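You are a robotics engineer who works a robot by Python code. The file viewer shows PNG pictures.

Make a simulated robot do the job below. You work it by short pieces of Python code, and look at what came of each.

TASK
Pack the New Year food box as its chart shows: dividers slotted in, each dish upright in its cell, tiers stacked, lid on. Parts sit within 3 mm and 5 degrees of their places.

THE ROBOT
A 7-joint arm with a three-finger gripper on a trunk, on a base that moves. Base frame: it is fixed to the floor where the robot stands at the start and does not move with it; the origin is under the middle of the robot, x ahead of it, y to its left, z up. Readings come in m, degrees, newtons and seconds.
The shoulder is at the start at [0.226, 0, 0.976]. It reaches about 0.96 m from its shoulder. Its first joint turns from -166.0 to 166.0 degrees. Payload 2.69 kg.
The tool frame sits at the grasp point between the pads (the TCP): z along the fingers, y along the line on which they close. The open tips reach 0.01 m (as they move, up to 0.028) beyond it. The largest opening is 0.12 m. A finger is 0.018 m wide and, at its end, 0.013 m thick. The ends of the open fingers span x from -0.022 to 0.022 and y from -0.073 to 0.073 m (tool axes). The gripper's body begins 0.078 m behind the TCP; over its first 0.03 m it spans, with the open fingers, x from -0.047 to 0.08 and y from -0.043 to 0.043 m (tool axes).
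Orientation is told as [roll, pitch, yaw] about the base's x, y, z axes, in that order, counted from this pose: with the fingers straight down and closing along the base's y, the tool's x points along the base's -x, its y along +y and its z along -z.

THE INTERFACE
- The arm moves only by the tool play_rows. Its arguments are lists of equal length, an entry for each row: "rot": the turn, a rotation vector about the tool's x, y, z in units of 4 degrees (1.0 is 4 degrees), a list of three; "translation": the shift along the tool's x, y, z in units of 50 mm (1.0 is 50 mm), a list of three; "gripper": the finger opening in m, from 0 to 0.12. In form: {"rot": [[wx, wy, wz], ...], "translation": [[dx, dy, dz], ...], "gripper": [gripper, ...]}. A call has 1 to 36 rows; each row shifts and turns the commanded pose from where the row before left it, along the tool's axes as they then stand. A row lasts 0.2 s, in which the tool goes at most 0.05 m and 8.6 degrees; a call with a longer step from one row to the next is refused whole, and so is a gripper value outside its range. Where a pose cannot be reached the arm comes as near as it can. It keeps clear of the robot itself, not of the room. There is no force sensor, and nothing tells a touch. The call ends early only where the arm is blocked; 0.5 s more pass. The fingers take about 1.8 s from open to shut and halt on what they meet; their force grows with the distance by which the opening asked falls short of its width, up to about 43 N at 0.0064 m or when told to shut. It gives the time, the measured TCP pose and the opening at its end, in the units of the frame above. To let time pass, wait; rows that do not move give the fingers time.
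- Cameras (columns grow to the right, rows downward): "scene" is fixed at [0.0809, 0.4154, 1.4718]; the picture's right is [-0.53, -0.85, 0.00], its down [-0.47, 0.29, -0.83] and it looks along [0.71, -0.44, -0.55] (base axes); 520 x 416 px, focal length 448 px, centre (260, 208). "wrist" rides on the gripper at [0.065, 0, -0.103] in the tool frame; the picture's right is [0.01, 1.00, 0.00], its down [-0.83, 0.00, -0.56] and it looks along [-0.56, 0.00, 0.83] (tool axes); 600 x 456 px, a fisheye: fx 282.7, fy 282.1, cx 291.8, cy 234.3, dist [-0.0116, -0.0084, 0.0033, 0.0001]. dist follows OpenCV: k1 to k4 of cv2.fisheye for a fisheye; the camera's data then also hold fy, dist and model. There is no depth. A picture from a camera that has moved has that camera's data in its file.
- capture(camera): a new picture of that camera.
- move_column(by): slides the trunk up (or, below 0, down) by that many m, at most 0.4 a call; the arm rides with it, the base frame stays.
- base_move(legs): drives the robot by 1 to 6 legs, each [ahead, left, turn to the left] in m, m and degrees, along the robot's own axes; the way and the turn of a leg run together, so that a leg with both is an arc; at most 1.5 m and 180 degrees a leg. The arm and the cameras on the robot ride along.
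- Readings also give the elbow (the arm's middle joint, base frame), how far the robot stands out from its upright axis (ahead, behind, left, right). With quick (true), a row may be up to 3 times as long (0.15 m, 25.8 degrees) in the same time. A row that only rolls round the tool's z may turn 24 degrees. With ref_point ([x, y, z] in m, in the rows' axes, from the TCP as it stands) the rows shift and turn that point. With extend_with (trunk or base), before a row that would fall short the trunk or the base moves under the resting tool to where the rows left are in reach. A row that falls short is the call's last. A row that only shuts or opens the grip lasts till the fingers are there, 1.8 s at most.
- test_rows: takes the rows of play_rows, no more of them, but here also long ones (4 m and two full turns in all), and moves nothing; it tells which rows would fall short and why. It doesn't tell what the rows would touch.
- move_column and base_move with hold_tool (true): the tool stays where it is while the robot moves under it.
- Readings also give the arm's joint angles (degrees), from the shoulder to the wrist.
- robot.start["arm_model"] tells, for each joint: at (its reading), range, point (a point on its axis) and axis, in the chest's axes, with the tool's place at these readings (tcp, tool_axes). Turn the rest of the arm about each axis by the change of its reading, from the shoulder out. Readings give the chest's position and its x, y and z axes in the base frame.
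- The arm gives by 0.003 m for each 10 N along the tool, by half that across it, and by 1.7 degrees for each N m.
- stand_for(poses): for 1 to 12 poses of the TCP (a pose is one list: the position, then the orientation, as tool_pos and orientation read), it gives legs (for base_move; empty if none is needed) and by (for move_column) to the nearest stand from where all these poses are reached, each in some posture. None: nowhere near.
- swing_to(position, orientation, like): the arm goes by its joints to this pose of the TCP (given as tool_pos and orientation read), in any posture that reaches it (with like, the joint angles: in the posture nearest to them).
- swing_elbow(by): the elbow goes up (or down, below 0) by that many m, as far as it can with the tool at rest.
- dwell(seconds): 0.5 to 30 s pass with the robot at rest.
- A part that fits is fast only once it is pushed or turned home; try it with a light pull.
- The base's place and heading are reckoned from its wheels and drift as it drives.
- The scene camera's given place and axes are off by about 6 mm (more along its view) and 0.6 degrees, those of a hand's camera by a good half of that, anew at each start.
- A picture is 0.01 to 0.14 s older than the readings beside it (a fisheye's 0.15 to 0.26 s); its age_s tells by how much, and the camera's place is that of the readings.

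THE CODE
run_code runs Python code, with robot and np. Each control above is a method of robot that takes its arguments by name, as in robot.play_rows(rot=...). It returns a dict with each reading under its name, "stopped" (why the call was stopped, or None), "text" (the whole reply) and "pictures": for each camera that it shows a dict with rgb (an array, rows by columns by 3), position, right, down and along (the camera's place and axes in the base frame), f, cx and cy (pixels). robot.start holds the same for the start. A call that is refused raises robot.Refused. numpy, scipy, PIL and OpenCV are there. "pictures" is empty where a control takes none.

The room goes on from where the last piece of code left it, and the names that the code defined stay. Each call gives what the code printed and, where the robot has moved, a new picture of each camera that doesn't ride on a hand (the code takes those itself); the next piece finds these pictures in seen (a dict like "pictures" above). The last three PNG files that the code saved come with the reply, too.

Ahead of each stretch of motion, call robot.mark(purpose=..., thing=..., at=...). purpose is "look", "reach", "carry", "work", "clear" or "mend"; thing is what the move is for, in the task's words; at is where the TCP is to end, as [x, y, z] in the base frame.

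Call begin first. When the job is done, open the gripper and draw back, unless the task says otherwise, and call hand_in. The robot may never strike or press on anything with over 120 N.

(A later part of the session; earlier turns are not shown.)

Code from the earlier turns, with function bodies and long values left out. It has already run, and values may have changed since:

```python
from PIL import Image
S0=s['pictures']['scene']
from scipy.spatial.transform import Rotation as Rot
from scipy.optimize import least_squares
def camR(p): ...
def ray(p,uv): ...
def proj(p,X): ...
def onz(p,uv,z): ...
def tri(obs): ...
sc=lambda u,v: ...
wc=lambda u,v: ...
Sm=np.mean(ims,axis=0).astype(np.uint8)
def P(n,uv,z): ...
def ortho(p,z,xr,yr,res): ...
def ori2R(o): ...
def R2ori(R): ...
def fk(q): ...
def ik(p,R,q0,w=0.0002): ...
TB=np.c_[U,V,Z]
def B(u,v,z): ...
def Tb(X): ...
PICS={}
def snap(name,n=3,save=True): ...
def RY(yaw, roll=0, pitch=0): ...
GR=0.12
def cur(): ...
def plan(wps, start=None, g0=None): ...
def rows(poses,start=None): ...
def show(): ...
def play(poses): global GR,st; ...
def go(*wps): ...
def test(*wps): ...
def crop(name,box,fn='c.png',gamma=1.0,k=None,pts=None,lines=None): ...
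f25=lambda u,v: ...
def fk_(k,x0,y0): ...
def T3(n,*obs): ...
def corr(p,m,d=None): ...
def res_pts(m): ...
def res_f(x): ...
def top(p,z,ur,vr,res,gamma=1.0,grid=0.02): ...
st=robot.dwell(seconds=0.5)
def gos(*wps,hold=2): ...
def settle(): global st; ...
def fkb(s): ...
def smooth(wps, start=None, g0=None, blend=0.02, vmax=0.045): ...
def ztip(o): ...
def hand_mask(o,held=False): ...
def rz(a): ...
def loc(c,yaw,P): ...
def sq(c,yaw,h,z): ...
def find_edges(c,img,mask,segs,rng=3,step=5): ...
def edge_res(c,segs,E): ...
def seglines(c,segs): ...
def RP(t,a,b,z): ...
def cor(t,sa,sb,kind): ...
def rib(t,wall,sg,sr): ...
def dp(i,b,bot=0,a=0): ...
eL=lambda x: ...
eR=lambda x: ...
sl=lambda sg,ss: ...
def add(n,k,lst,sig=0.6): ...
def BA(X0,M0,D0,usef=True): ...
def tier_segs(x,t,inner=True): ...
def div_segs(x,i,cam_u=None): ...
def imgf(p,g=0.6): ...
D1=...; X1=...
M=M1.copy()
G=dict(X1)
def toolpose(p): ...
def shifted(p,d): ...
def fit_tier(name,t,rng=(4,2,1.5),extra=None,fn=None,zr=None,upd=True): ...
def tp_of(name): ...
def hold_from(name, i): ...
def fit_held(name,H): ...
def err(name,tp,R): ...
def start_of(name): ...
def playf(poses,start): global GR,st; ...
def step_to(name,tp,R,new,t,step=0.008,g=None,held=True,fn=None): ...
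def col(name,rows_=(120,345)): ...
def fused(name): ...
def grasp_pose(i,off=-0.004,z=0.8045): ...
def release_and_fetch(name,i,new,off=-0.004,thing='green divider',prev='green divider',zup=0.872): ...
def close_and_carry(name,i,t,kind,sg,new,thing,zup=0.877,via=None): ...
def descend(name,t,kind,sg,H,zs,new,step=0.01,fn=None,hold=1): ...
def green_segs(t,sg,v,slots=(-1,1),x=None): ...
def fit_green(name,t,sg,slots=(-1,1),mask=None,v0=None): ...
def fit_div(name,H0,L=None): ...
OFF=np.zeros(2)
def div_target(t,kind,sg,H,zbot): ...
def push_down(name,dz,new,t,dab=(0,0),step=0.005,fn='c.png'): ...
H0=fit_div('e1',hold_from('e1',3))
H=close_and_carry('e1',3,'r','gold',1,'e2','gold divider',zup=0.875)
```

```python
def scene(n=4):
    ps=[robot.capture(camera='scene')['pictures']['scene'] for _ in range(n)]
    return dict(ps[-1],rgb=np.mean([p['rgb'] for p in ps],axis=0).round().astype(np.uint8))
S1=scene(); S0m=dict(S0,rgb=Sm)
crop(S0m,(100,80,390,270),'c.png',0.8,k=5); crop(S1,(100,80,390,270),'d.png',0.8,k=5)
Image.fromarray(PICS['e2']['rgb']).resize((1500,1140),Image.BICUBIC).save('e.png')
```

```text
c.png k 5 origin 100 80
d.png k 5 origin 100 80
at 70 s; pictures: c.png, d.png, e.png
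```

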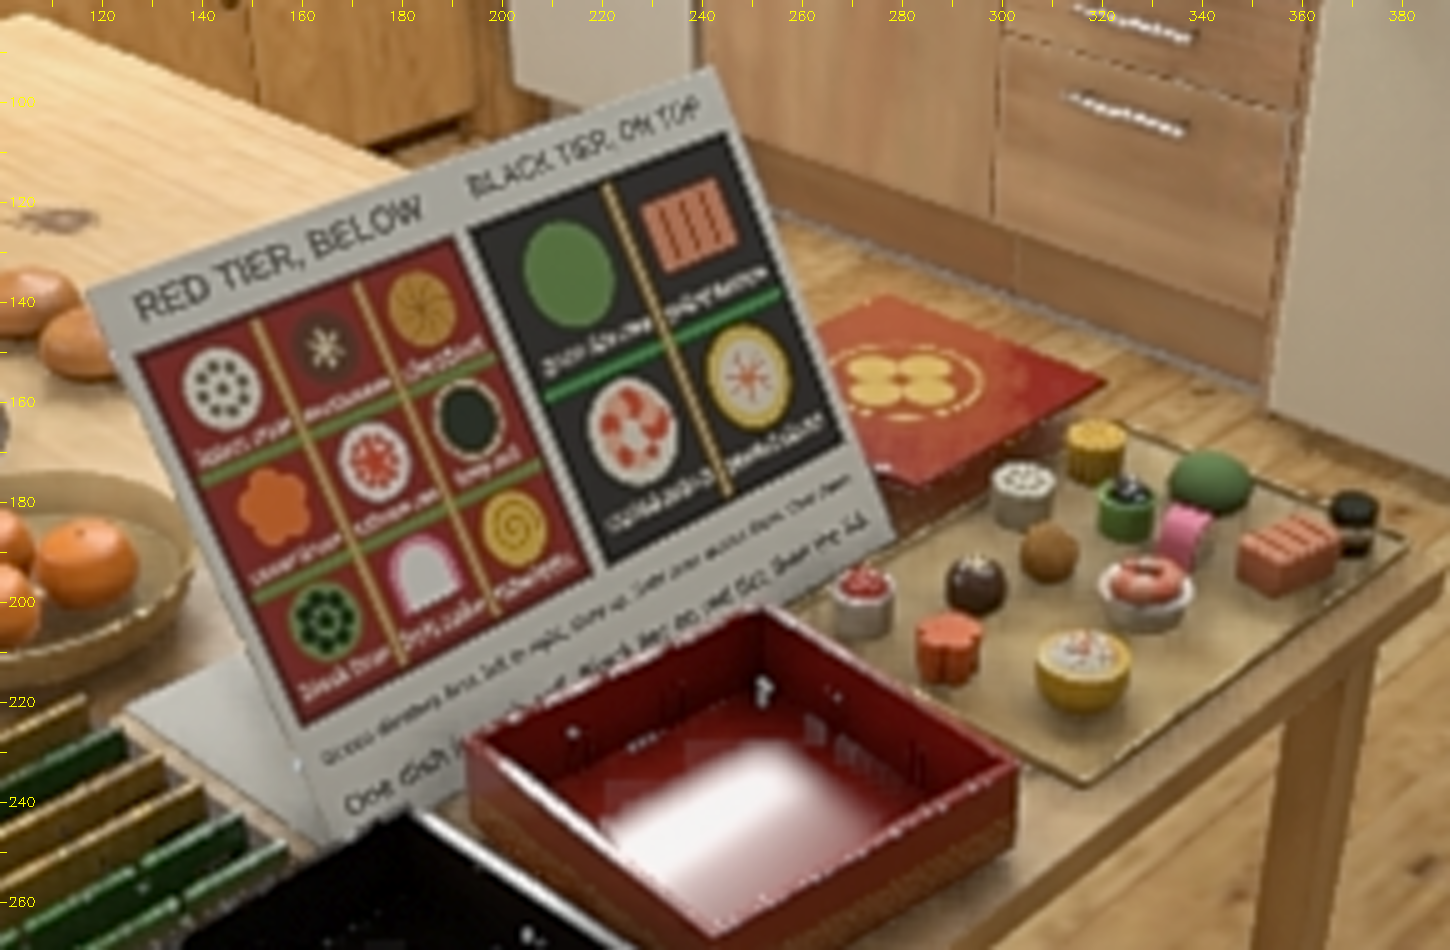

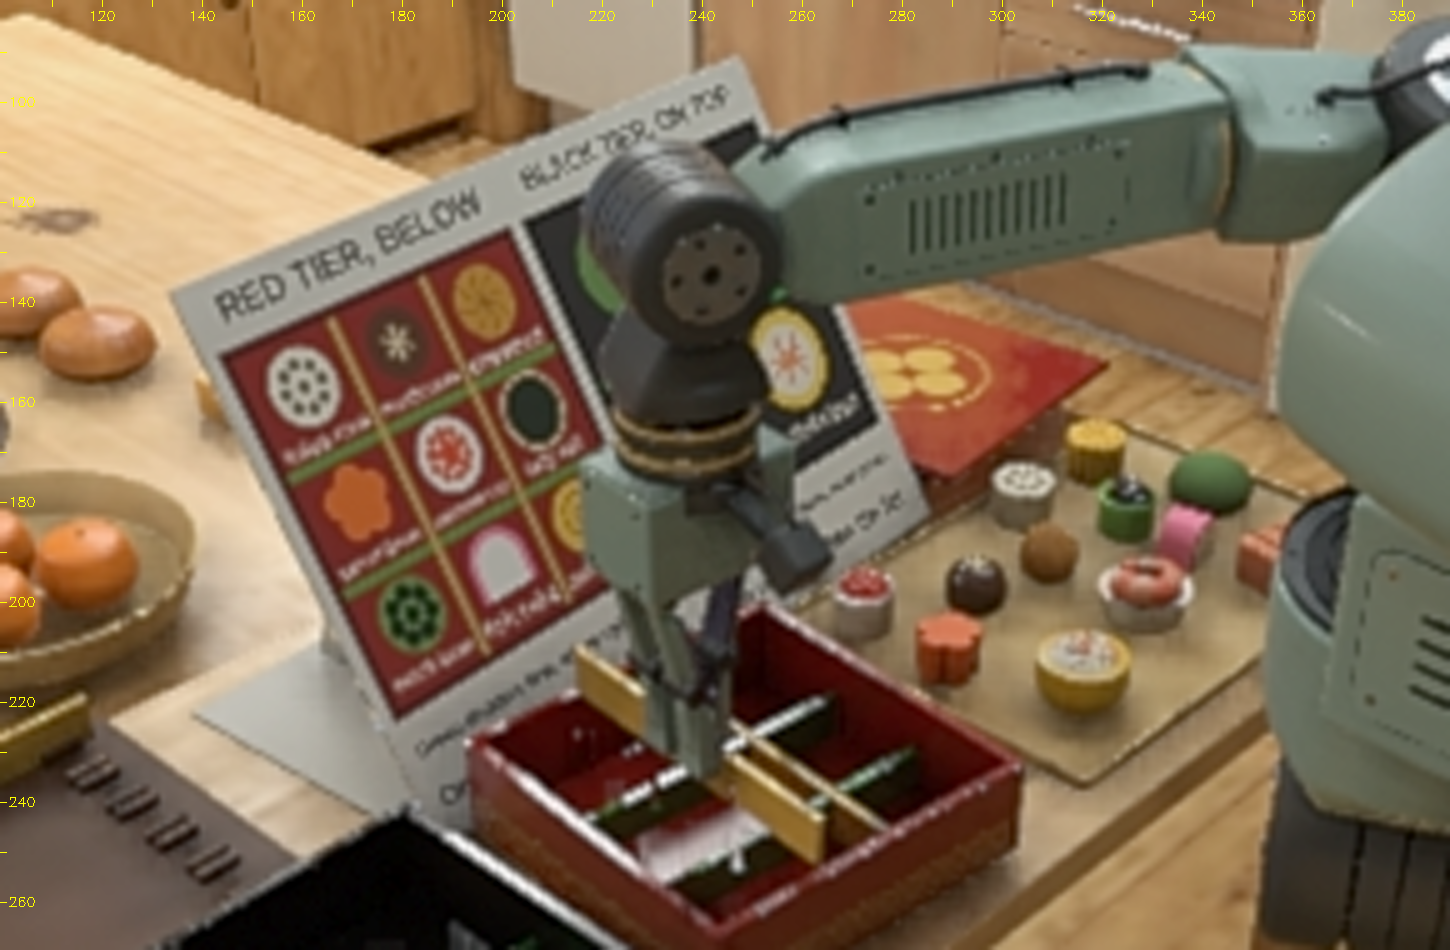

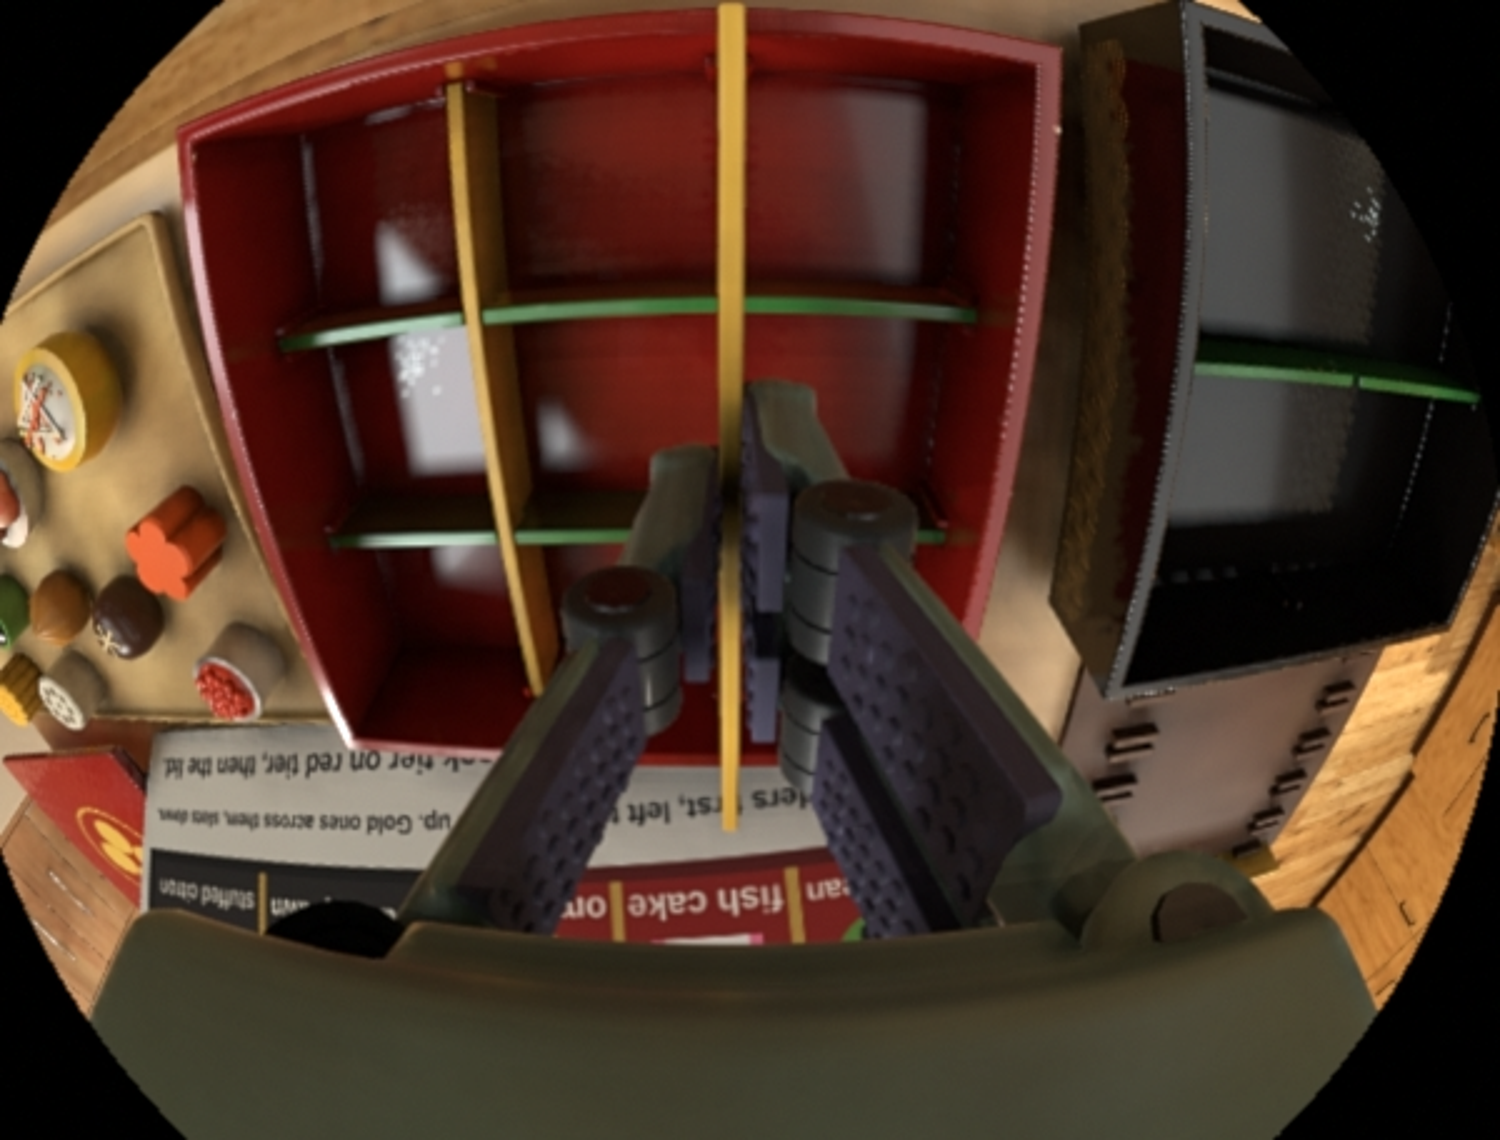

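```python
k5=fk_(5,100,80)
# scene camera tied to the frame of the present stand
ref=[(cor('r',-1,1,'o')(X1),k5(712,938)),(cor('r',-1,-1,'o')(X1),k5(1018,766)),(cor('r',1,-1,'o')(X1),k5(762,604)),(cor('r',1,1,'o')(X1),k5(466,742)),(cor('b',1,-1,'o')(X1),k5(408,809)),(cor('b',-1,1,'o')(X1),sc(590,1040)),(cor('b',-1,-1,'o')(X1),sc(878,830)),(cor('b',1,1,'o')(X1),sc(357,848)),(dp(5,eL)(X1),sc(122,724)),(dp(5,eR)(X1),sc(388,598)),(dp(0,eL)(X1),sc(273,868)),(dp(0,eR)(X1),sc(548,712))]
C1=corr(PICS['a1'],M,D1['a1']); C2=corr(PICS['a2'],M,D1['a2'])
for a,b,s in [((546,703),(119,635),(1023,480)),((379,737),(33,680),(1108,381)),((878,392),(331,167),(1085,787))]:
    X,r=tri([(C1,np.array(f25(*a))),(C2,np.array(f25(*b)))]); ref.append((Tb(X),k5(*s))); print(Tb(X),r)
A=np.array([r[0] for r in ref])@TB.T; uv=np.array([r[1] for r in ref])
r=least_squares(lambda m:np.r_[(proj(corr(S0,m),A)-uv).ravel()/0.4,m[:3]/0.012,m[3:]/0.015],np.zeros(6),x_scale=0.001,loss='soft_l1'); MS=r.x
print(MS,np.round(proj(corr(S0,MS),A)-uv,1).tolist())
SC=corr(S0m,MS)
bef=np.array([k5(*q) for q in [(84,288),(711,65),(897,538),(134,353),(301,727),(727,131),(843,440)]]); aft=np.array([k5(*q) for q in [(168,293),(739,56),(930,514),(220,354),(394,721),(757,121),(876,427)]])
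for n,a,s in [('BR',(665,719),(897,538)),('blk BR',(678,815),(843,440)),('blk BL',(973,810),(607,567))]:
    X,r=tri([(C1,np.array(f25(*a))),(SC,np.array(k5(*s)))]); print(n,Tb(X),r)
for n,a,s in [('red BL',(408,831),(301,727)),('red BR',(178,296),(594,576)),('blk BL',(171,266),(607,567))]:
    X,r=tri([(corr(PICS['a7'],M),np.array(f25(*a))),(SC,np.array(k5(*s)))]); print(n,Tb(X),r)
print('plate corner',Tb(onz(SC,[k5(125,707),k5(191,713)],0.765)))
print('BR',Tb(onz(SC,[k5(897,538),k5(930,514)],0.765)))
print('lid',Tb(onz(SC,[k5(1108,381),k5(918,486),k5(884,294),k5(1110,364),k5(948,478),k5(962,281)],0.795)))
```

```text
[ 0.9108 -0.5935  0.7879] [array([ 0. , -0.1]), array([-0. ,  0.1])]
[ 0.9486 -0.7276  0.7941] [array([-0. ,  0.6]), array([ 0.1, -0.6])]
[ 0.714  -0.3986  0.7627] [array([ 0. , -0.1]), array([-0. ,  0.1])]
[-0.0026 -0.0049  0.0028 -0.0048  0.0022 -0.0077] [[0.4, -0.3], [1.0, -0.6], [0.5, -1.0], [-0.3, -0.9], [-0.3, -1.6], [-1.4, 1.0], [0.1, 1.0], [-0.3, -0.3], [0.3, 0.9], [-0.0, 0.1], [0.6, -0.2], [0.3, 0.3], [-0.1, 0.4], [-0.6, 0.1], [-0.6, 0.5]]
BR [ 0.9475 -0.5195  0.7639] [array([0. , 0.3]), array([0.1, 0.2])]
blk BR [ 0.9839 -0.5094  0.8211] [array([-0. ,  0.9]), array([0.2, 0.5])]
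blk BL [ 0.9765 -0.3084  0.8269] [array([ 0. , -0.5]), array([-0.1, -0.3])]
red BL [ 0.9772 -0.1059  0.8232] [array([-0.6,  0.4]), array([0.2, 0.2])]
red BR [ 0.9806 -0.3034  0.8199] [array([-0.9,  0.6]), array([0.2, 0.2])]
blk BL [ 0.9786 -0.3116  0.8226] [array([-1.4,  0.9]), array([0.3, 0.3])]
plate corner [[ 1.1325 -0.0946  0.765 ]
 [ 1.102  -0.1161  0.765 ]]
BR [[ 0.9472 -0.5187  0.765 ]
 [ 0.9514 -0.5546  0.765 ]]
lid [[ 0.9466 -0.728   0.795 ]
 [ 0.9462 -0.5355  0.795 ]
 [ 1.1417 -0.7254  0.795 ]
 [ 0.9606 -0.7489  0.795 ]
 [ 0.9394 -0.5557  0.795 ]
 [ 1.116  -0.7808  0.795 ]]
at 70 s; pictures: none, as the robot has not moved
```

```python
OFF[:]=[0.0002,0.0001]
H=descend('e2','r','gold',1,H,[G['zr']+0.002,0.7980],'e3')
def zoomline(name,t,sgs=(-1,1),slots=(-1,1)):
    p=PICS[name]; c=corr(p,M,p['d'])
    pts=proj(c,np.array([rib(t,w_,sg,sr)(G) for w_ in('near','far','left','right') for sg in sgs for sr in(-1,1)])@TB.T)
    L_=seglines(c,sum([green_segs(t,sg,np.zeros(4),slots)[-2*len(slots):] for sg in sgs],[]))
    crop(name,(255,0,335,170),'c.png',0.55,k=7,pts=pts,lines=L_); crop(name,(255,180,335,350),'d.png',0.45,k=7,pts=pts,lines=L_)
    Image.fromarray(np.hstack([np.array(Image.open('c.png')),np.array(Image.open('d.png'))])).save('c.png'); import os; os.remove('d.png')
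zoomline('e3','r')
```

```text
t 70.8 uvz [ 0.8113 -0.2159  0.8383] ori [-0.2 -0.1 -4.9] open 0.0041 q [64.2, 106.9, -80.5, 129.6, 108.8, -86.5, 71.4] chest z 0.9736 stopped None
t 71.3 uvz [ 0.8113 -0.2159  0.8384] ori [-0.2 -0.1 -4.9] open 0.0041 q [64.2, 106.9, -80.5, 129.6, 108.8, -86.5, 71.4] chest z 0.9737 stopped None
div c [-0.0022 -0.0004  0.0141] a [ 1.      0.0022 -0.0026] shift [-0.      0.0001 -0.0002] end rows [[0.8, 77.2], [331.9, 32.9]]
tier r [ 0.81   -0.2484 -5.0857] dz 0.0010 tilt [-0.02 -0.03] n [18 15  0 53 39  1  4 53] med|r| 0.26 change [ 0.0001 -0.0009  0.12  ]
to go mm [-1.2 -2.3 -1.8] deg [ 0.18 -0.07 -0.08]
c.png k 7 origin 255 0
d.png k 7 origin 255 180
at 71 s; pictures: scene, c.png
```

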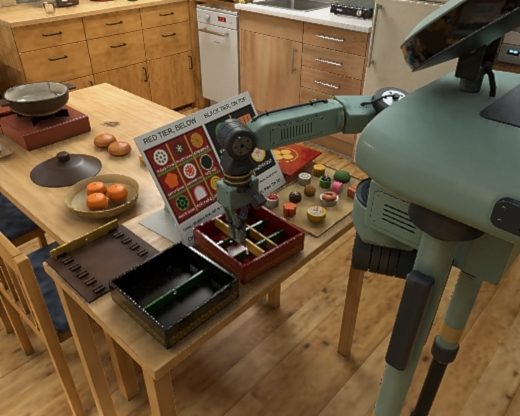

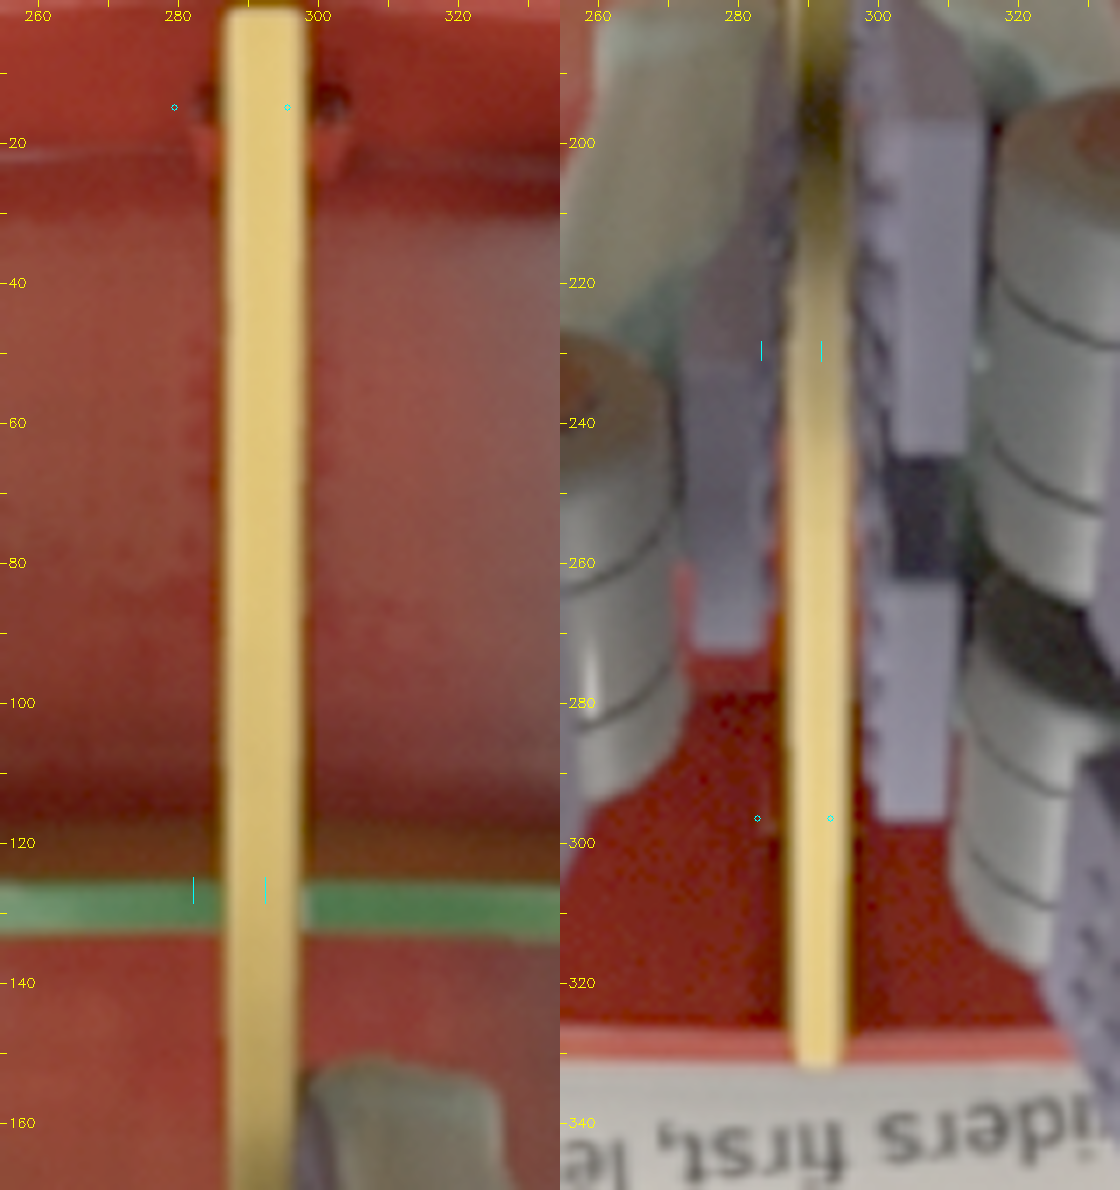

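```python
import io,contextlib
def fit_tier2(name,t,fn=None,span=0.002):
    keep=dict(G); best=None; p=PICS[name]; img=imgf(p,0.6 if t=='r' else 0.5); mask=hand_mask(p['open'],p.get('held',False))
    for du,dv in [(0,0),(span,0),(-span,0),(0,span),(0,-span)]:
        G.update(keep); G[t+'u']+=du; G[t+'v']+=dv
        with contextlib.redirect_stdout(io.StringIO()): v=fit_tier(name,t,rng=(4,2.9,2,1.5))
        c=corr(p,M,p['d']); E=find_edges(c,img,mask,tier_segs(G,t),rng=1.5,step=5); r=edge_res(c,tier_segs(G,t),E); sc_=np.exp(-r**2/0.8).sum()
        if best is None or sc_>best[0]: best=(sc_,v)
    G.update(keep); G[t+'u'],G[t+'v'],G[t+'y']=best[1]; v=fit_tier(name,t,rng=(2.9,2,1.5),fn=fn); print('score',round(best[0]),'total change',v-[keep[t+'u'],keep[t+'v'],keep[t+'y']]); return v
G['ru'],G['rv'],G['ry']=0.8098,-0.2470,-5.2
fit_tier2('e3','r'); tp,R=div_target('r','gold',1,H,0.798); err('e3',tp,R)
for sg in(1,-1): fit_green('e3','r',sg)
zoomline('e3','r')
```

```text
tier r [ 0.8108 -0.2459 -5.1697] dz -0.0011 tilt [ 0.02 -0.01] n [18 33  4 53 40 32  4 54] med|r| 0.23 change [ 0. -0.  0.]
score 200 total change [0.001  0.0011 0.0303]
to go mm [-0.4  0.   0.1] deg [ 0.14 -0.08 -0.19]
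e3 green 1 across 0.2 along -0.5 yaw -0.33 dz 0.0 [15  2  0 15  1  0  3  3] [ 1.4  1.4  1.4 -1.1 -1.1 -1.1]
e3 green -1 across 0.3 along 0.1 yaw -0.03 dz -0.7 [17 25 23 17 25 23  3  3] [ 0.4  0.4  0.5 -0.4 -0.4 -0.4]
c.png k 7 origin 255 0
d.png k 7 origin 255 180
at 71 s; pictures: c.png
```

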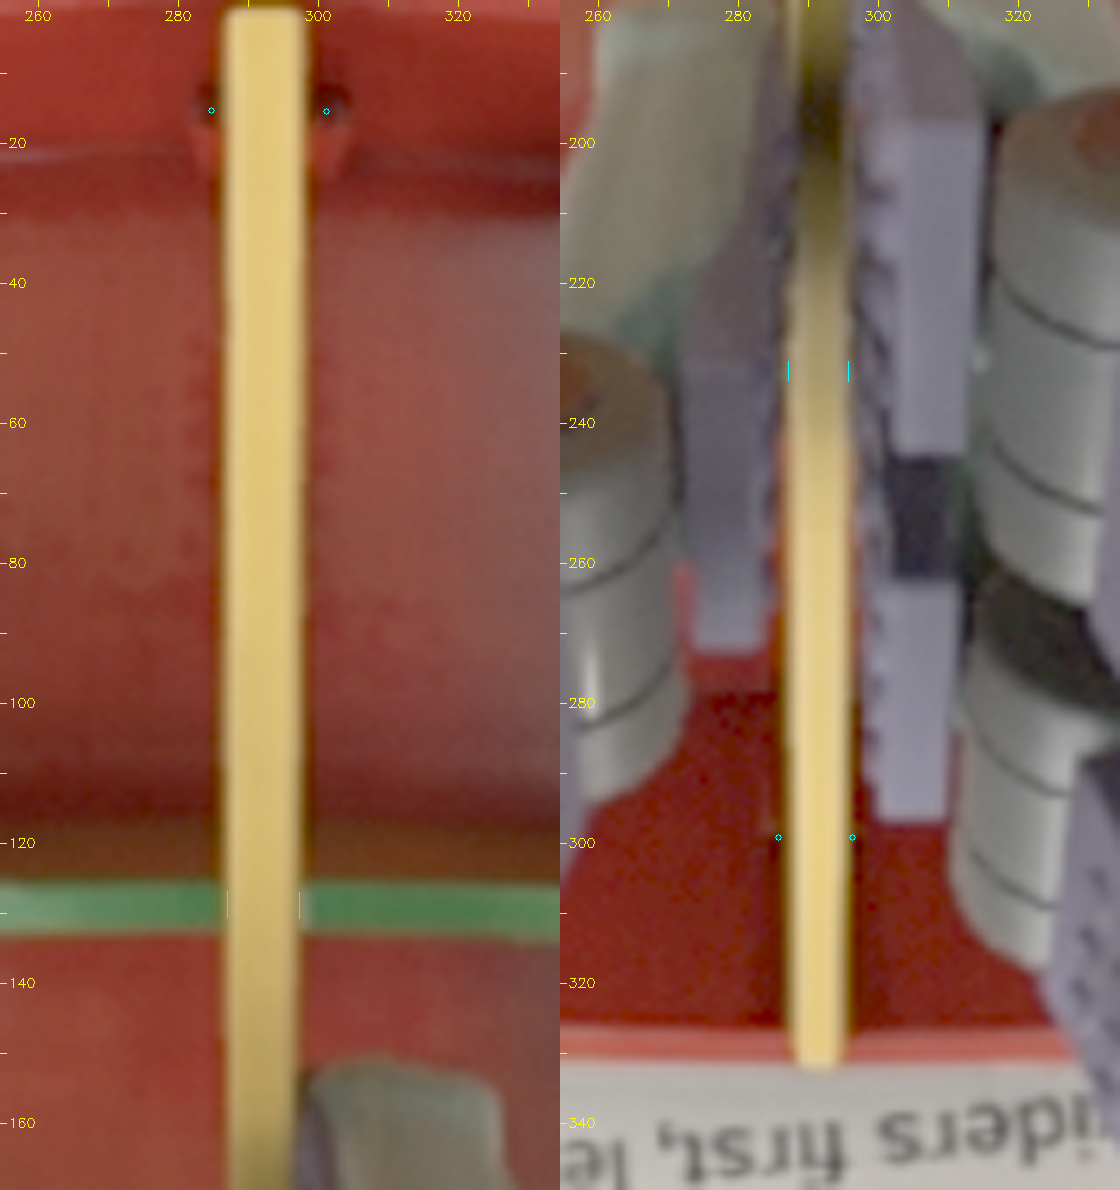

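```python
def descend(name,t,kind,sg,H,zs,new,step=0.01,fn=None,hold=1):
    s0=start_of(name); P_=[]; s=s0
    for j,z in enumerate(zs):
        tp,R=div_target(t,kind,sg,H,z); P_+=plan([(TB@tp,TB@R,GR,step)],s); s=P_[-1][:2]
        if j==0 and len(zs)>1: P_+=[P_[-1]]*hold
    playf(P_,s0); settle(); snap(new,n=2,save=False)['held']=True
    H2=fit_div(new,H); fit_tier2(new,t,fn=fn); tp,R=div_target(t,kind,sg,H,zs[-1]); err(new,tp,R); return H2
OFF[:]=[0.0003,0.0003]
descend('e3','r','gold',1,H,[0.7965,0.7690],'e4',step=0.006,fn='c.png',hold=0);
```

```text
t 72.9 uvz [ 0.8106 -0.2163  0.8091] ori [ 0.2 -0.3 -5.4] open 0.0041 q [64.1, 104.8, -84.2, 131.0, 104.7, -84.3, 72.7] chest z 0.9738 stopped None
t 73.4 uvz [ 0.8106 -0.2163  0.8091] ori [ 0.2 -0.3 -5.4] open 0.0041 q [64.1, 104.8, -84.2, 131.0, 104.7, -84.4, 72.7] chest z 0.9737 stopped None
div c [-0.0023 -0.0004  0.0142] a [ 1.      0.0022 -0.0026] shift [-0.0001  0.      0.0001] end rows [[1.0, 38.4], [331.9, 66.4]]
tier r [ 0.8102 -0.2467 -5.3388] dz -0.0007 tilt [-0.   -0.02] n [ 0 32  0 49  6 31  8 51] med|r| 0.23 change [ 0. -0. -0.]
c.png k 3 origin 60 0
score 154 total change [-0.0006 -0.0008 -0.1691]
to go mm [-0.6  0.7 -1. ] deg [-0.19  0.2   0.15]
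at 73 s; pictures: scene, c.png
```

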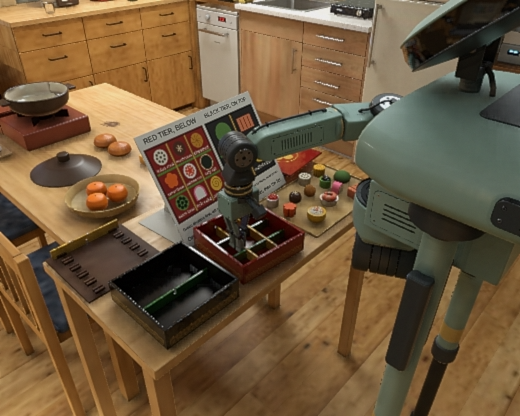

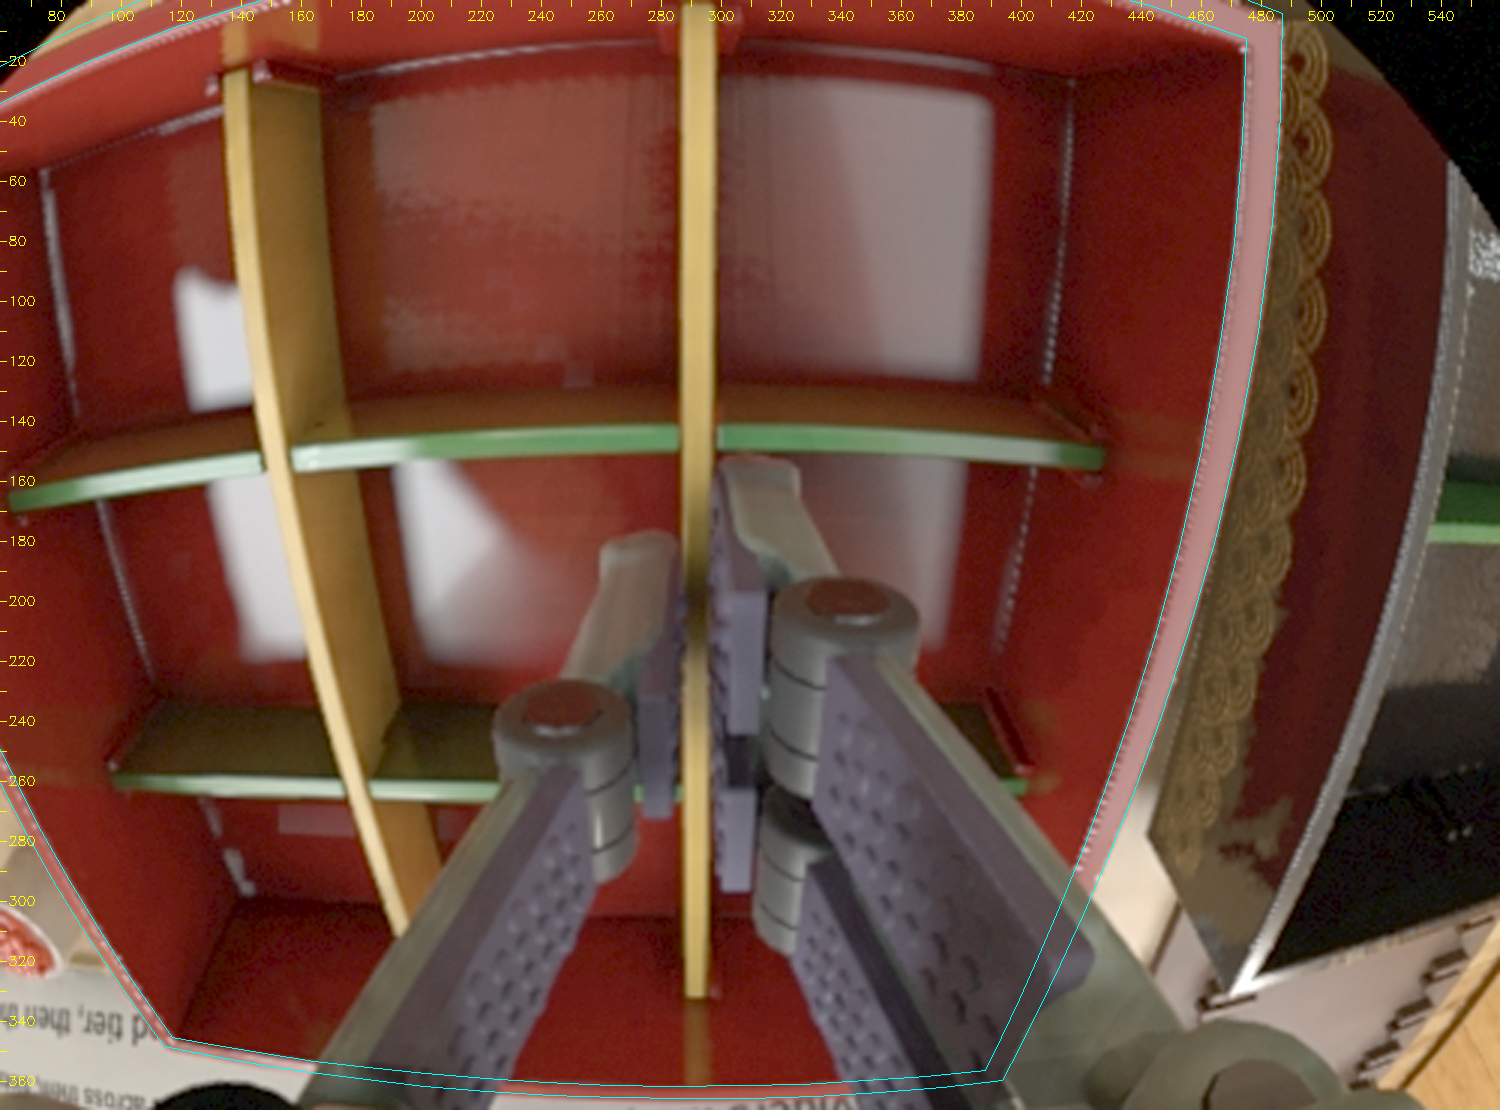

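```python
def on_plane(c,uv,P0,n):
    d=Tb(ray(c,uv)); o=Tb(c['position']); return o+d*(((P0-o)@n)/(d@n))[:,None]
# chart as it stood: rectangle fitted to the scene corners
def chart_pts(v):
    u0,v0,yaw,lean,W,Hh=v; e=np.array([np.sin(np.radians(lean)),0,np.cos(np.radians(lean))]); y=np.array([0,1.,0])
    return loc((u0,v0),yaw,[[0,0,0.764]+a*y+b*e for a,b in((0,0),(W,0),(W,Hh),(0,Hh))])
r=least_squares(lambda v:np.r_[(proj(SC,chart_pts(v)[[0,2,3]]@TB.T)-[k5(930,514),k5(168,293),k5(739,56)]).ravel(),(v[2]-4.6),(v[4]-0.424)/0.003],[0.95,-0.555,4.6,30,0.424,0.3]); CH=chart_pts(r.x); print(r.x,r.fun.round(1),CH)
CHP=np.array([CH[0]+(CH[1]-CH[0])*a+(CH[3]-CH[0])*b for a in np.linspace(0,1,45) for b in np.linspace(0,1,32)])
def boxpts(xr,yr,zr,n=5): return np.array([[x,y,z] for x in np.linspace(*xr,n) for y in np.linspace(*yr,n) for z in np.linspace(*zr,n)])
HAND=np.vstack([boxpts((-.047,.047),(-.045,.045),(-.17,-.078)),boxpts((.047,.095),(-.022,.022),(-.135,-.085),4),boxpts((-.022,.022),(-.04,.04),(-.078,.028))])
from scipy.spatial import cKDTree
def clear_chart(poses,extra=None,arm=True):
    tree=cKDTree(CHP); pts=HAND if extra is None else np.vstack([HAND,extra]); dh=[];da=[]; q=np.array(st['joint angles']); A=np.array(st['chest axes']).T; cp=np.array(st['chest position'])
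    for p,R,g in poses:
        dh.append(tree.query(Tb(pts@R.T+p))[0].min())
        if arm:
            q,e=ik(A.T@(p-cp),A.T@R,q); J=fk(q)[2]@A.T+cp
            seg=np.vstack([J[3]+(J[5]-J[3])*np.linspace(0,1,12)[:,None],J[1]+(J[3]-J[1])*np.linspace(0,1,8)[:,None]]); da.append(tree.query(Tb(seg))[0].min())
    print('chart gap: hand %.3f'%min(dh),'arm axis %.3f'%min(da) if arm else ''); return min(dh)
s0=fused('e4'); p,R=s0; gp,gR=grasp_pose(5,-0.028)
P_=smooth([(np.r_[p[:2],0.868],R,0.02),(B(0.88,0.03,0.868),RY(45),0.02),(B(1.06,0.025,0.866),gR,0.02),(np.r_[gp[:2],0.845],gR,0.02),(np.r_[gp[:2],0.826],gR,0.021)],s0,g0=0.02,blend=0.03)
P_+=plan([(gp,gR,0.021,0.012)],(P_[-1][0],gR),0.021); print(len(P_)); clear_chart(P_)
print(robot.test_rows(**rows(P_,s0))['text']); print(np.round([Tb(a[0]) for a in P_],3).tolist())
```

```text
[ 0.9531 -0.557   5.0311 30.2914  0.4232  0.2991] [ 0.1 -0.2 -0.3  0.   0.3  0.   0.4 -0.3] [[ 0.9531 -0.557   0.764 ]
 [ 0.916  -0.1355  0.764 ]
 [ 1.0662 -0.1222  1.0222]
 [ 1.1033 -0.5438  1.0222]]
19
chart gap: hand 0.043 arm axis 0.073
every row is in reach
[[0.811, -0.216, 0.833], [0.814, -0.205, 0.863], [0.824, -0.172, 0.868], [0.834, -0.134, 0.868], [0.845, -0.097, 0.868], [0.855, -0.059, 0.868], [0.866, -0.022, 0.868], [0.877, 0.014, 0.868], [0.899, 0.029, 0.868], [0.929, 0.029, 0.867], [0.958, 0.028, 0.867], [0.988, 0.027, 0.867], [1.018, 0.026, 0.866], [1.049, 0.024, 0.866], [1.083, 0.014, 0.858], [1.115, -0.003, 0.841], [1.12, -0.005, 0.826], [1.12, -0.005, 0.815], [1.12, -0.005, 0.804]]
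at 73 s; pictures: scene
```

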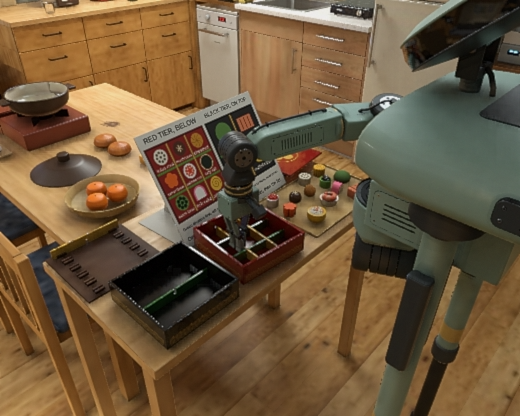

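```python
robot.mark(purpose='clear',thing='gold divider',at=[p[0],p[1],0.868]); playf([(p,R,0.02)],s0)
robot.mark(purpose='reach',thing='gold divider',at=gp.tolist()); playf(P_,s0); settle(); snap('f1',n=2)
H0=fit_div('f1',hold_from('f1',5))
```

```text
t 74.2 uvz [ 0.8124 -0.2156  0.8084] ori [ 0.2 -0.3 -5.4] open 0.0202 q [64.1, 104.7, -84.3, 131.1, 104.6, -84.3, 72.8] chest z 0.9737 stopped None
t 78.5 uvz [ 1.1188 -0.0042  0.8034] ori [ 0.   0.  91.3] open 0.0208 q [-1.3, 95.1, -89.4, 35.5, 92.5, -94.4, -54.0] chest z 0.977 stopped None
t 79.0 uvz [ 1.1189 -0.0042  0.8036] ori [ 0.   0.  91.3] open 0.0208 q [-1.3, 95.1, -89.4, 35.5, 92.5, -94.4, -54.0] chest z 0.977 stopped None
div c [-0.0267 -0.0013  0.0129] a [ 1.      0.0138 -0.0013] shift [ 0.0004 -0.0026 -0.0014] end rows [[59.4, 59.2], [352.8, 19.8]]
at 79 s; pictures: scene, w.png
```

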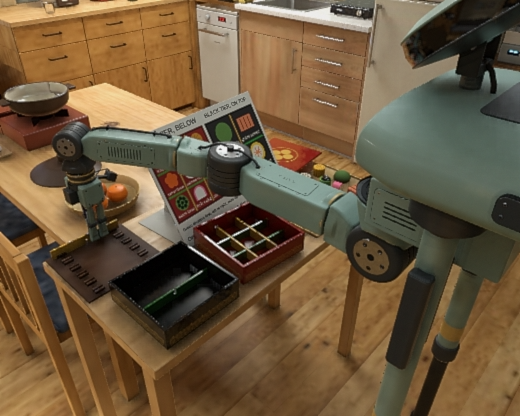

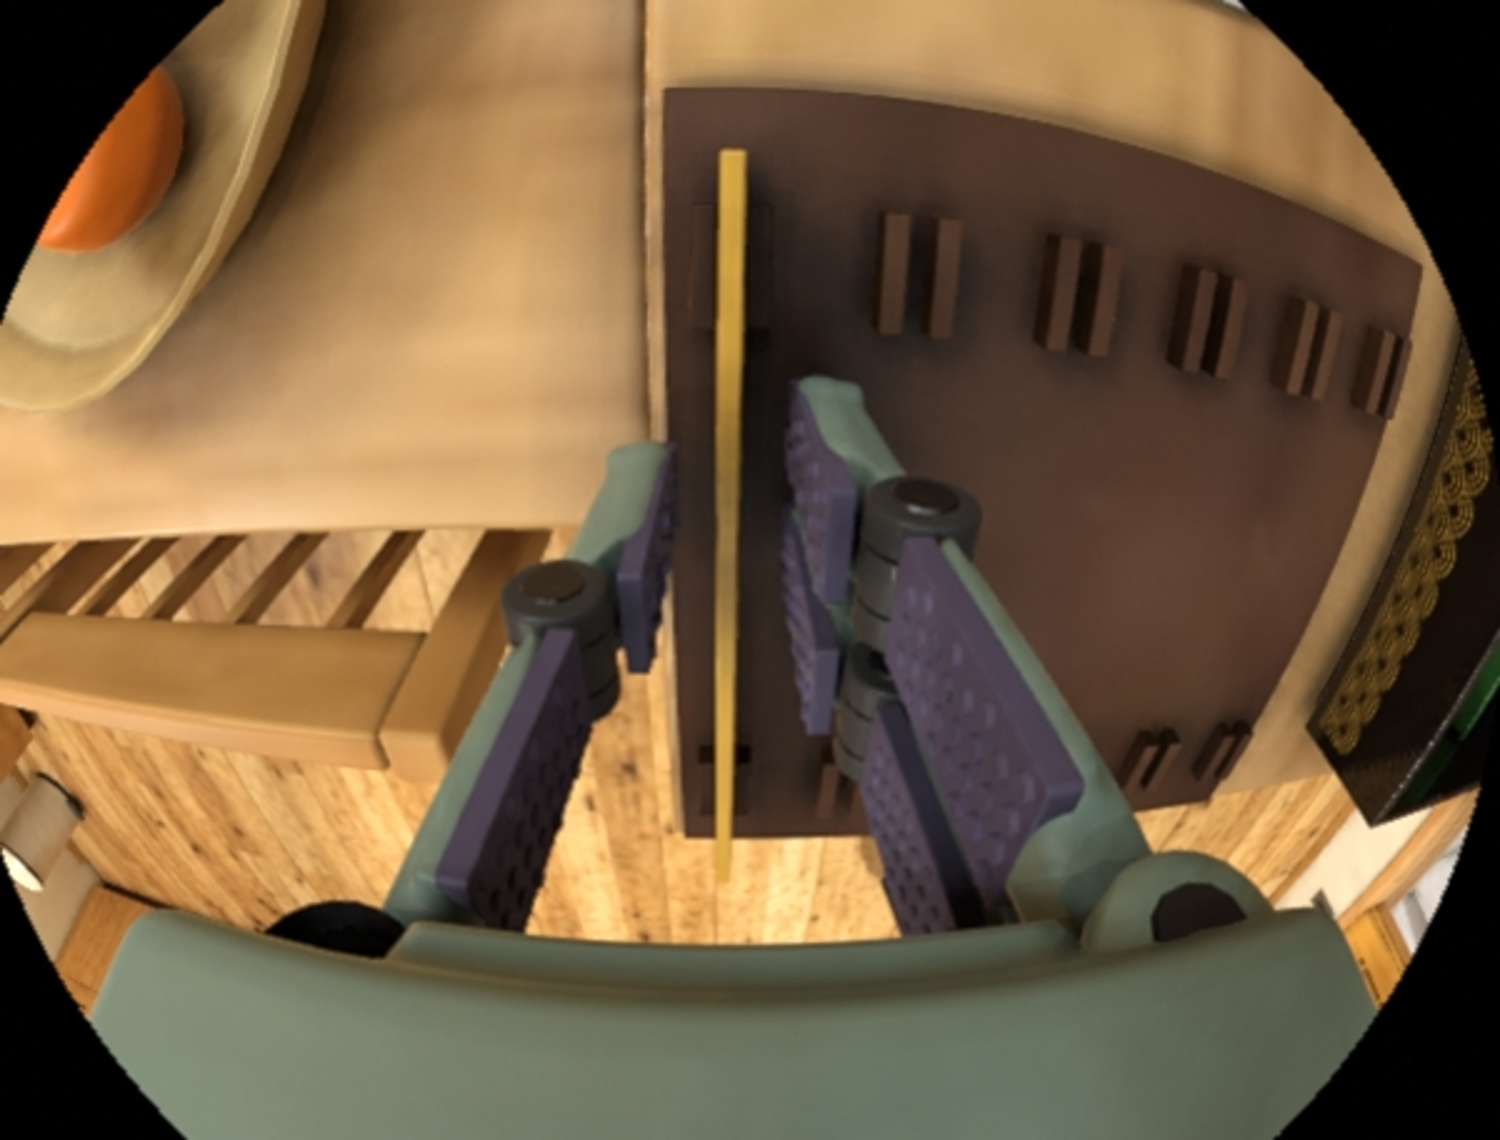

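```python
s0=fused('f1'); p,R=s0
R2=R@Rot.from_rotvec([0,0,H0['a'][1]-0.002]).as_matrix(); p2=p+R[:,1]*(-0.0006)
Hh=dict(c=np.array([H0['c'][0],-0.0003,H0['c'][2]]),a=np.array([1,0.002,H0['a'][2]]))
OFF[:]=[0,0]; tp,tR=div_target('b','gold',0,Hh,G['zr']+0.004); tp=TB@tp; tR=TB@tR
P_=smooth([(np.r_[p2[:2],0.835],R2,0),(B(1.07,0.015,0.872),R2,0),(B(0.98,0.015,0.875),RY(70),0),(np.r_[tp[:2],0.875],tR,0),(tp,tR,0)],(p2,R2),g0=0,blend=0.015)
DIVP=boxpts((-0.118,0.065),(-.002,.002),(0.013,0.038),8); clear_chart(P_,DIVP); print(len(P_))
playf([(p2,R2,GR),(p2,R2,0.0)],s0)
robot.mark(purpose='carry',thing='gold divider',at=tp.tolist())
playf(P_,(p2,R2)); settle(); snap('f2',n=2,save=False)['held']=True
H=fit_div('f2',Hh); fit_tier2('f2','b',fn='c.png'); tp,tR=div_target('b','gold',0,H,G['zr']+0.004); err('f2',tp,tR)
fit_green('f2','b',0,slots=(0,));
```

```text
chart gap: hand 0.040 arm axis 0.080
15
t 80.1 uvz [ 1.1189 -0.0042  0.8036] ori [ 0.   0.  90.4] open 0.004 q [-1.3, 95.1, -89.4, 35.5, 92.5, -94.5, -53.2] chest z 0.977 stopped None
t 83.6 uvz [ 0.773  -0.0108  0.8609] ori [-0.3 -0.2  0.6] open 0.004 q [28.5, 106.2, -79.3, 122.5, 109.1, -90.2, 95.1] chest z 0.9769 stopped None
t 84.1 uvz [ 0.7729 -0.0109  0.8621] ori [-0.3 -0.2  0.7] open 0.004 q [28.6, 106.2, -79.3, 122.4, 109.1, -90.2, 95.0] chest z 0.9769 stopped None
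div c [-0.0267 -0.0003  0.0125] a [ 1.      0.0011 -0.0013] shift [ 0.      0.     -0.0003] end rows [[59.4, 75.9], [353.2, 62.5]]
tier b [ 0.7996 -0.0117  0.5087] dz -0.0003 tilt [-0.01 -0.01] n [57 30  2 41 57 27  2 39] med|r| 0.29 change [0. 0. 0.]
c.png k 3 origin 60 0
score 206 total change [-0.0014  0.0003  0.0087]
to go mm [-0.  -0.8 -0.5] deg [ 0.18  0.06 -0.13]
f2 green 0 across -0.2 along -0.0 yaw 0.13 dz -0.0 [16  4 15  2] []
at 84 s; pictures: scene, c.png
```

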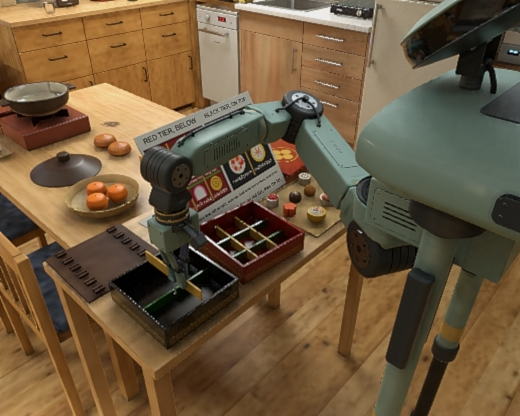

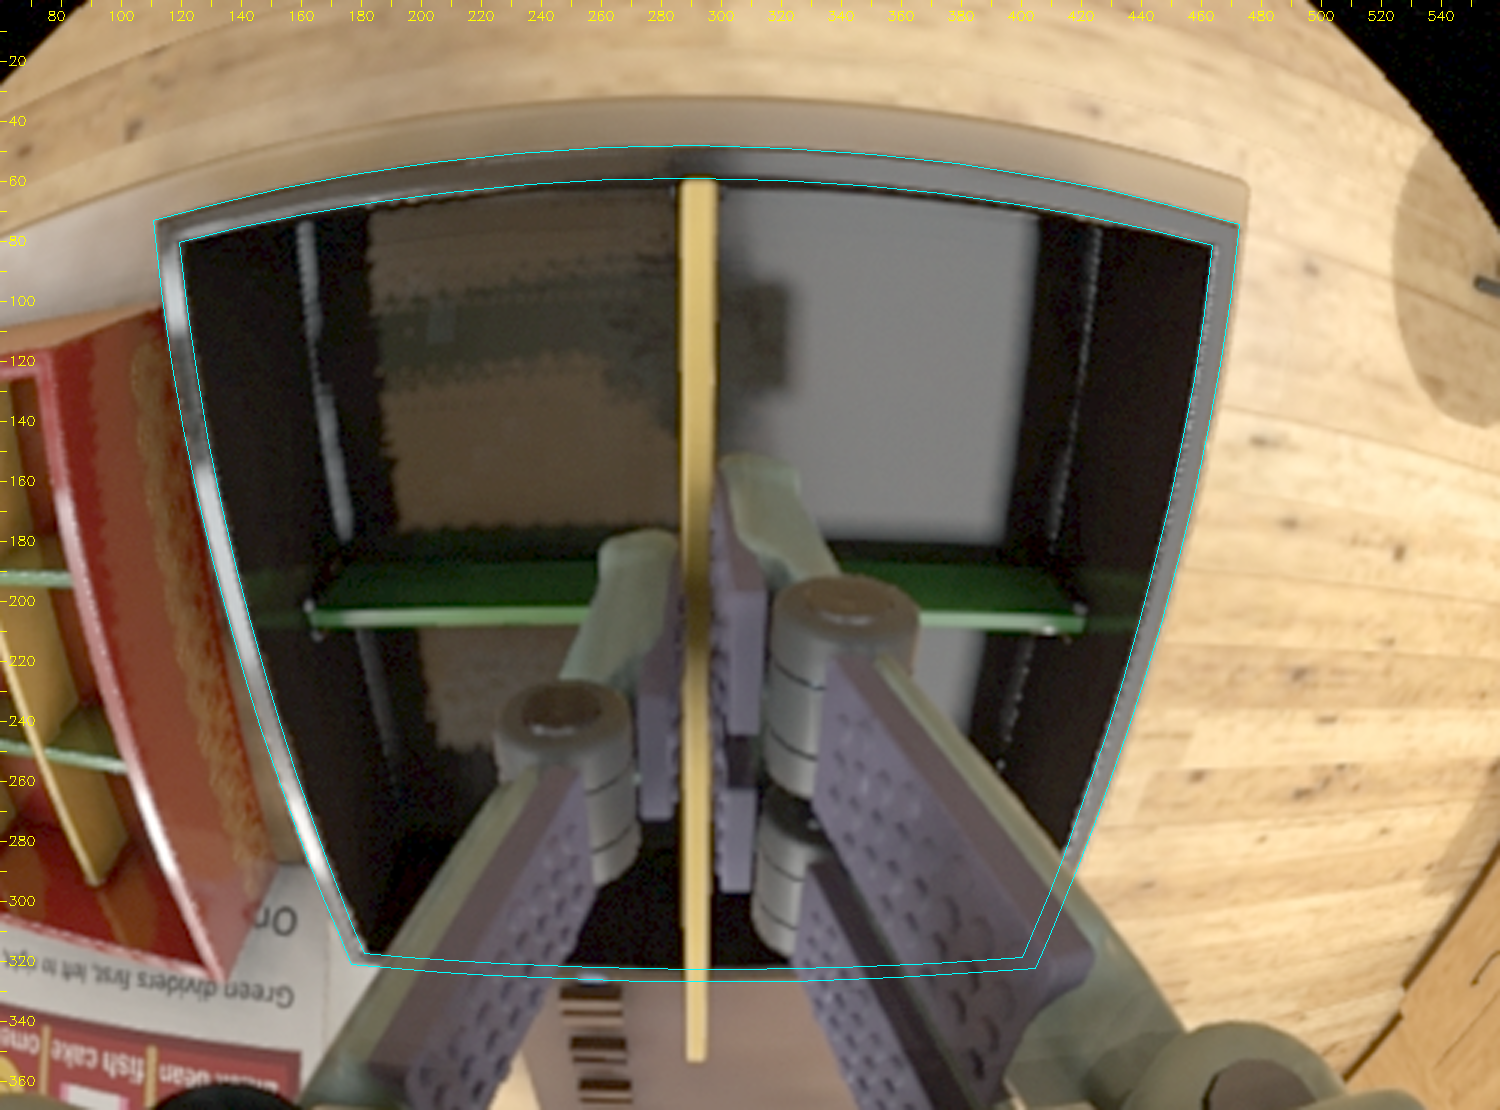

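```python
def green_ends(name,t,sg):
    p=PICS[name]; c=corr(p,M,p['d']); img=imgf(p,0.8); th=G['th']/2; z=G['zf']+G['hd']
    S=lambda v:[(loc((G[t+'u'],G[t+'v']),G[t+'y'],[sg*G['g']-th*.5,v[0]+s*(G['L']+v[1]),z]),loc((G[t+'u'],G[t+'v']),G[t+'y'],[sg*G['g']+th*.5,v[0]+s*(G['L']+v[1]),z])) for s in(-1,1)]
    E=find_edges(c,img,np.zeros((456,600),bool),S([0,0]),rng=3); v=least_squares(lambda v:edge_res(c,S(v),E),[0,0],x_scale=1e-3).x; print('green centre off %.1f mm, half length %+.1f'%(v[0]*1e3,v[1]*1e3))
green_ends('f2','b',0)
H=descend('f2','b','gold',0,H,[G['zr']+0.002,0.7980],'f3')
green_ends('f3','b',0); fit_green('f3','b',0,slots=(0,)); zoomline('f3','b',(0,),(0,))
```

```text
green centre off 0.6 mm, half length +0.3
t 85.4 uvz [ 0.773  -0.0105  0.8404] ori [ 0.2 -1.   0.3] open 0.004 q [28.7, 104.7, -81.6, 124.1, 105.9, -88.5, 96.3] chest z 0.9772 stopped None
t 85.9 uvz [ 0.7728 -0.012   0.8395] ori [ 0.1 -1.   0.4] open 0.004 q [28.7, 104.7, -81.8, 124.1, 105.8, -88.4, 96.3] chest z 0.9769 stopped None
div c [-0.0264 -0.0004  0.0127] a [ 1.      0.0031 -0.0013] shift [ 0.0003 -0.0001  0.0001] end rows [[58.7, 74.6], [352.8, 0.6]]
tier b [ 0.7989 -0.0123  0.4683] dz 0.0009 tilt [-0.   -0.04] n [57 31  7 42 57 28  6 40] med|r| 0.28 change [ 0.    -0.    -0.002]
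score 222 total change [-0.0007 -0.0006 -0.0404]
to go mm [ 0.5 -0.6 -4.3] deg [-0.16  0.96  0.17]
green centre off 0.6 mm, half length +0.3
f3 green 0 across -0.3 along 0.0 yaw 0.13 dz 0.0 [17  3 14  1] []
c.png k 7 origin 255 0
d.png k 7 origin 255 180
at 86 s; pictures: scene, c.png
```

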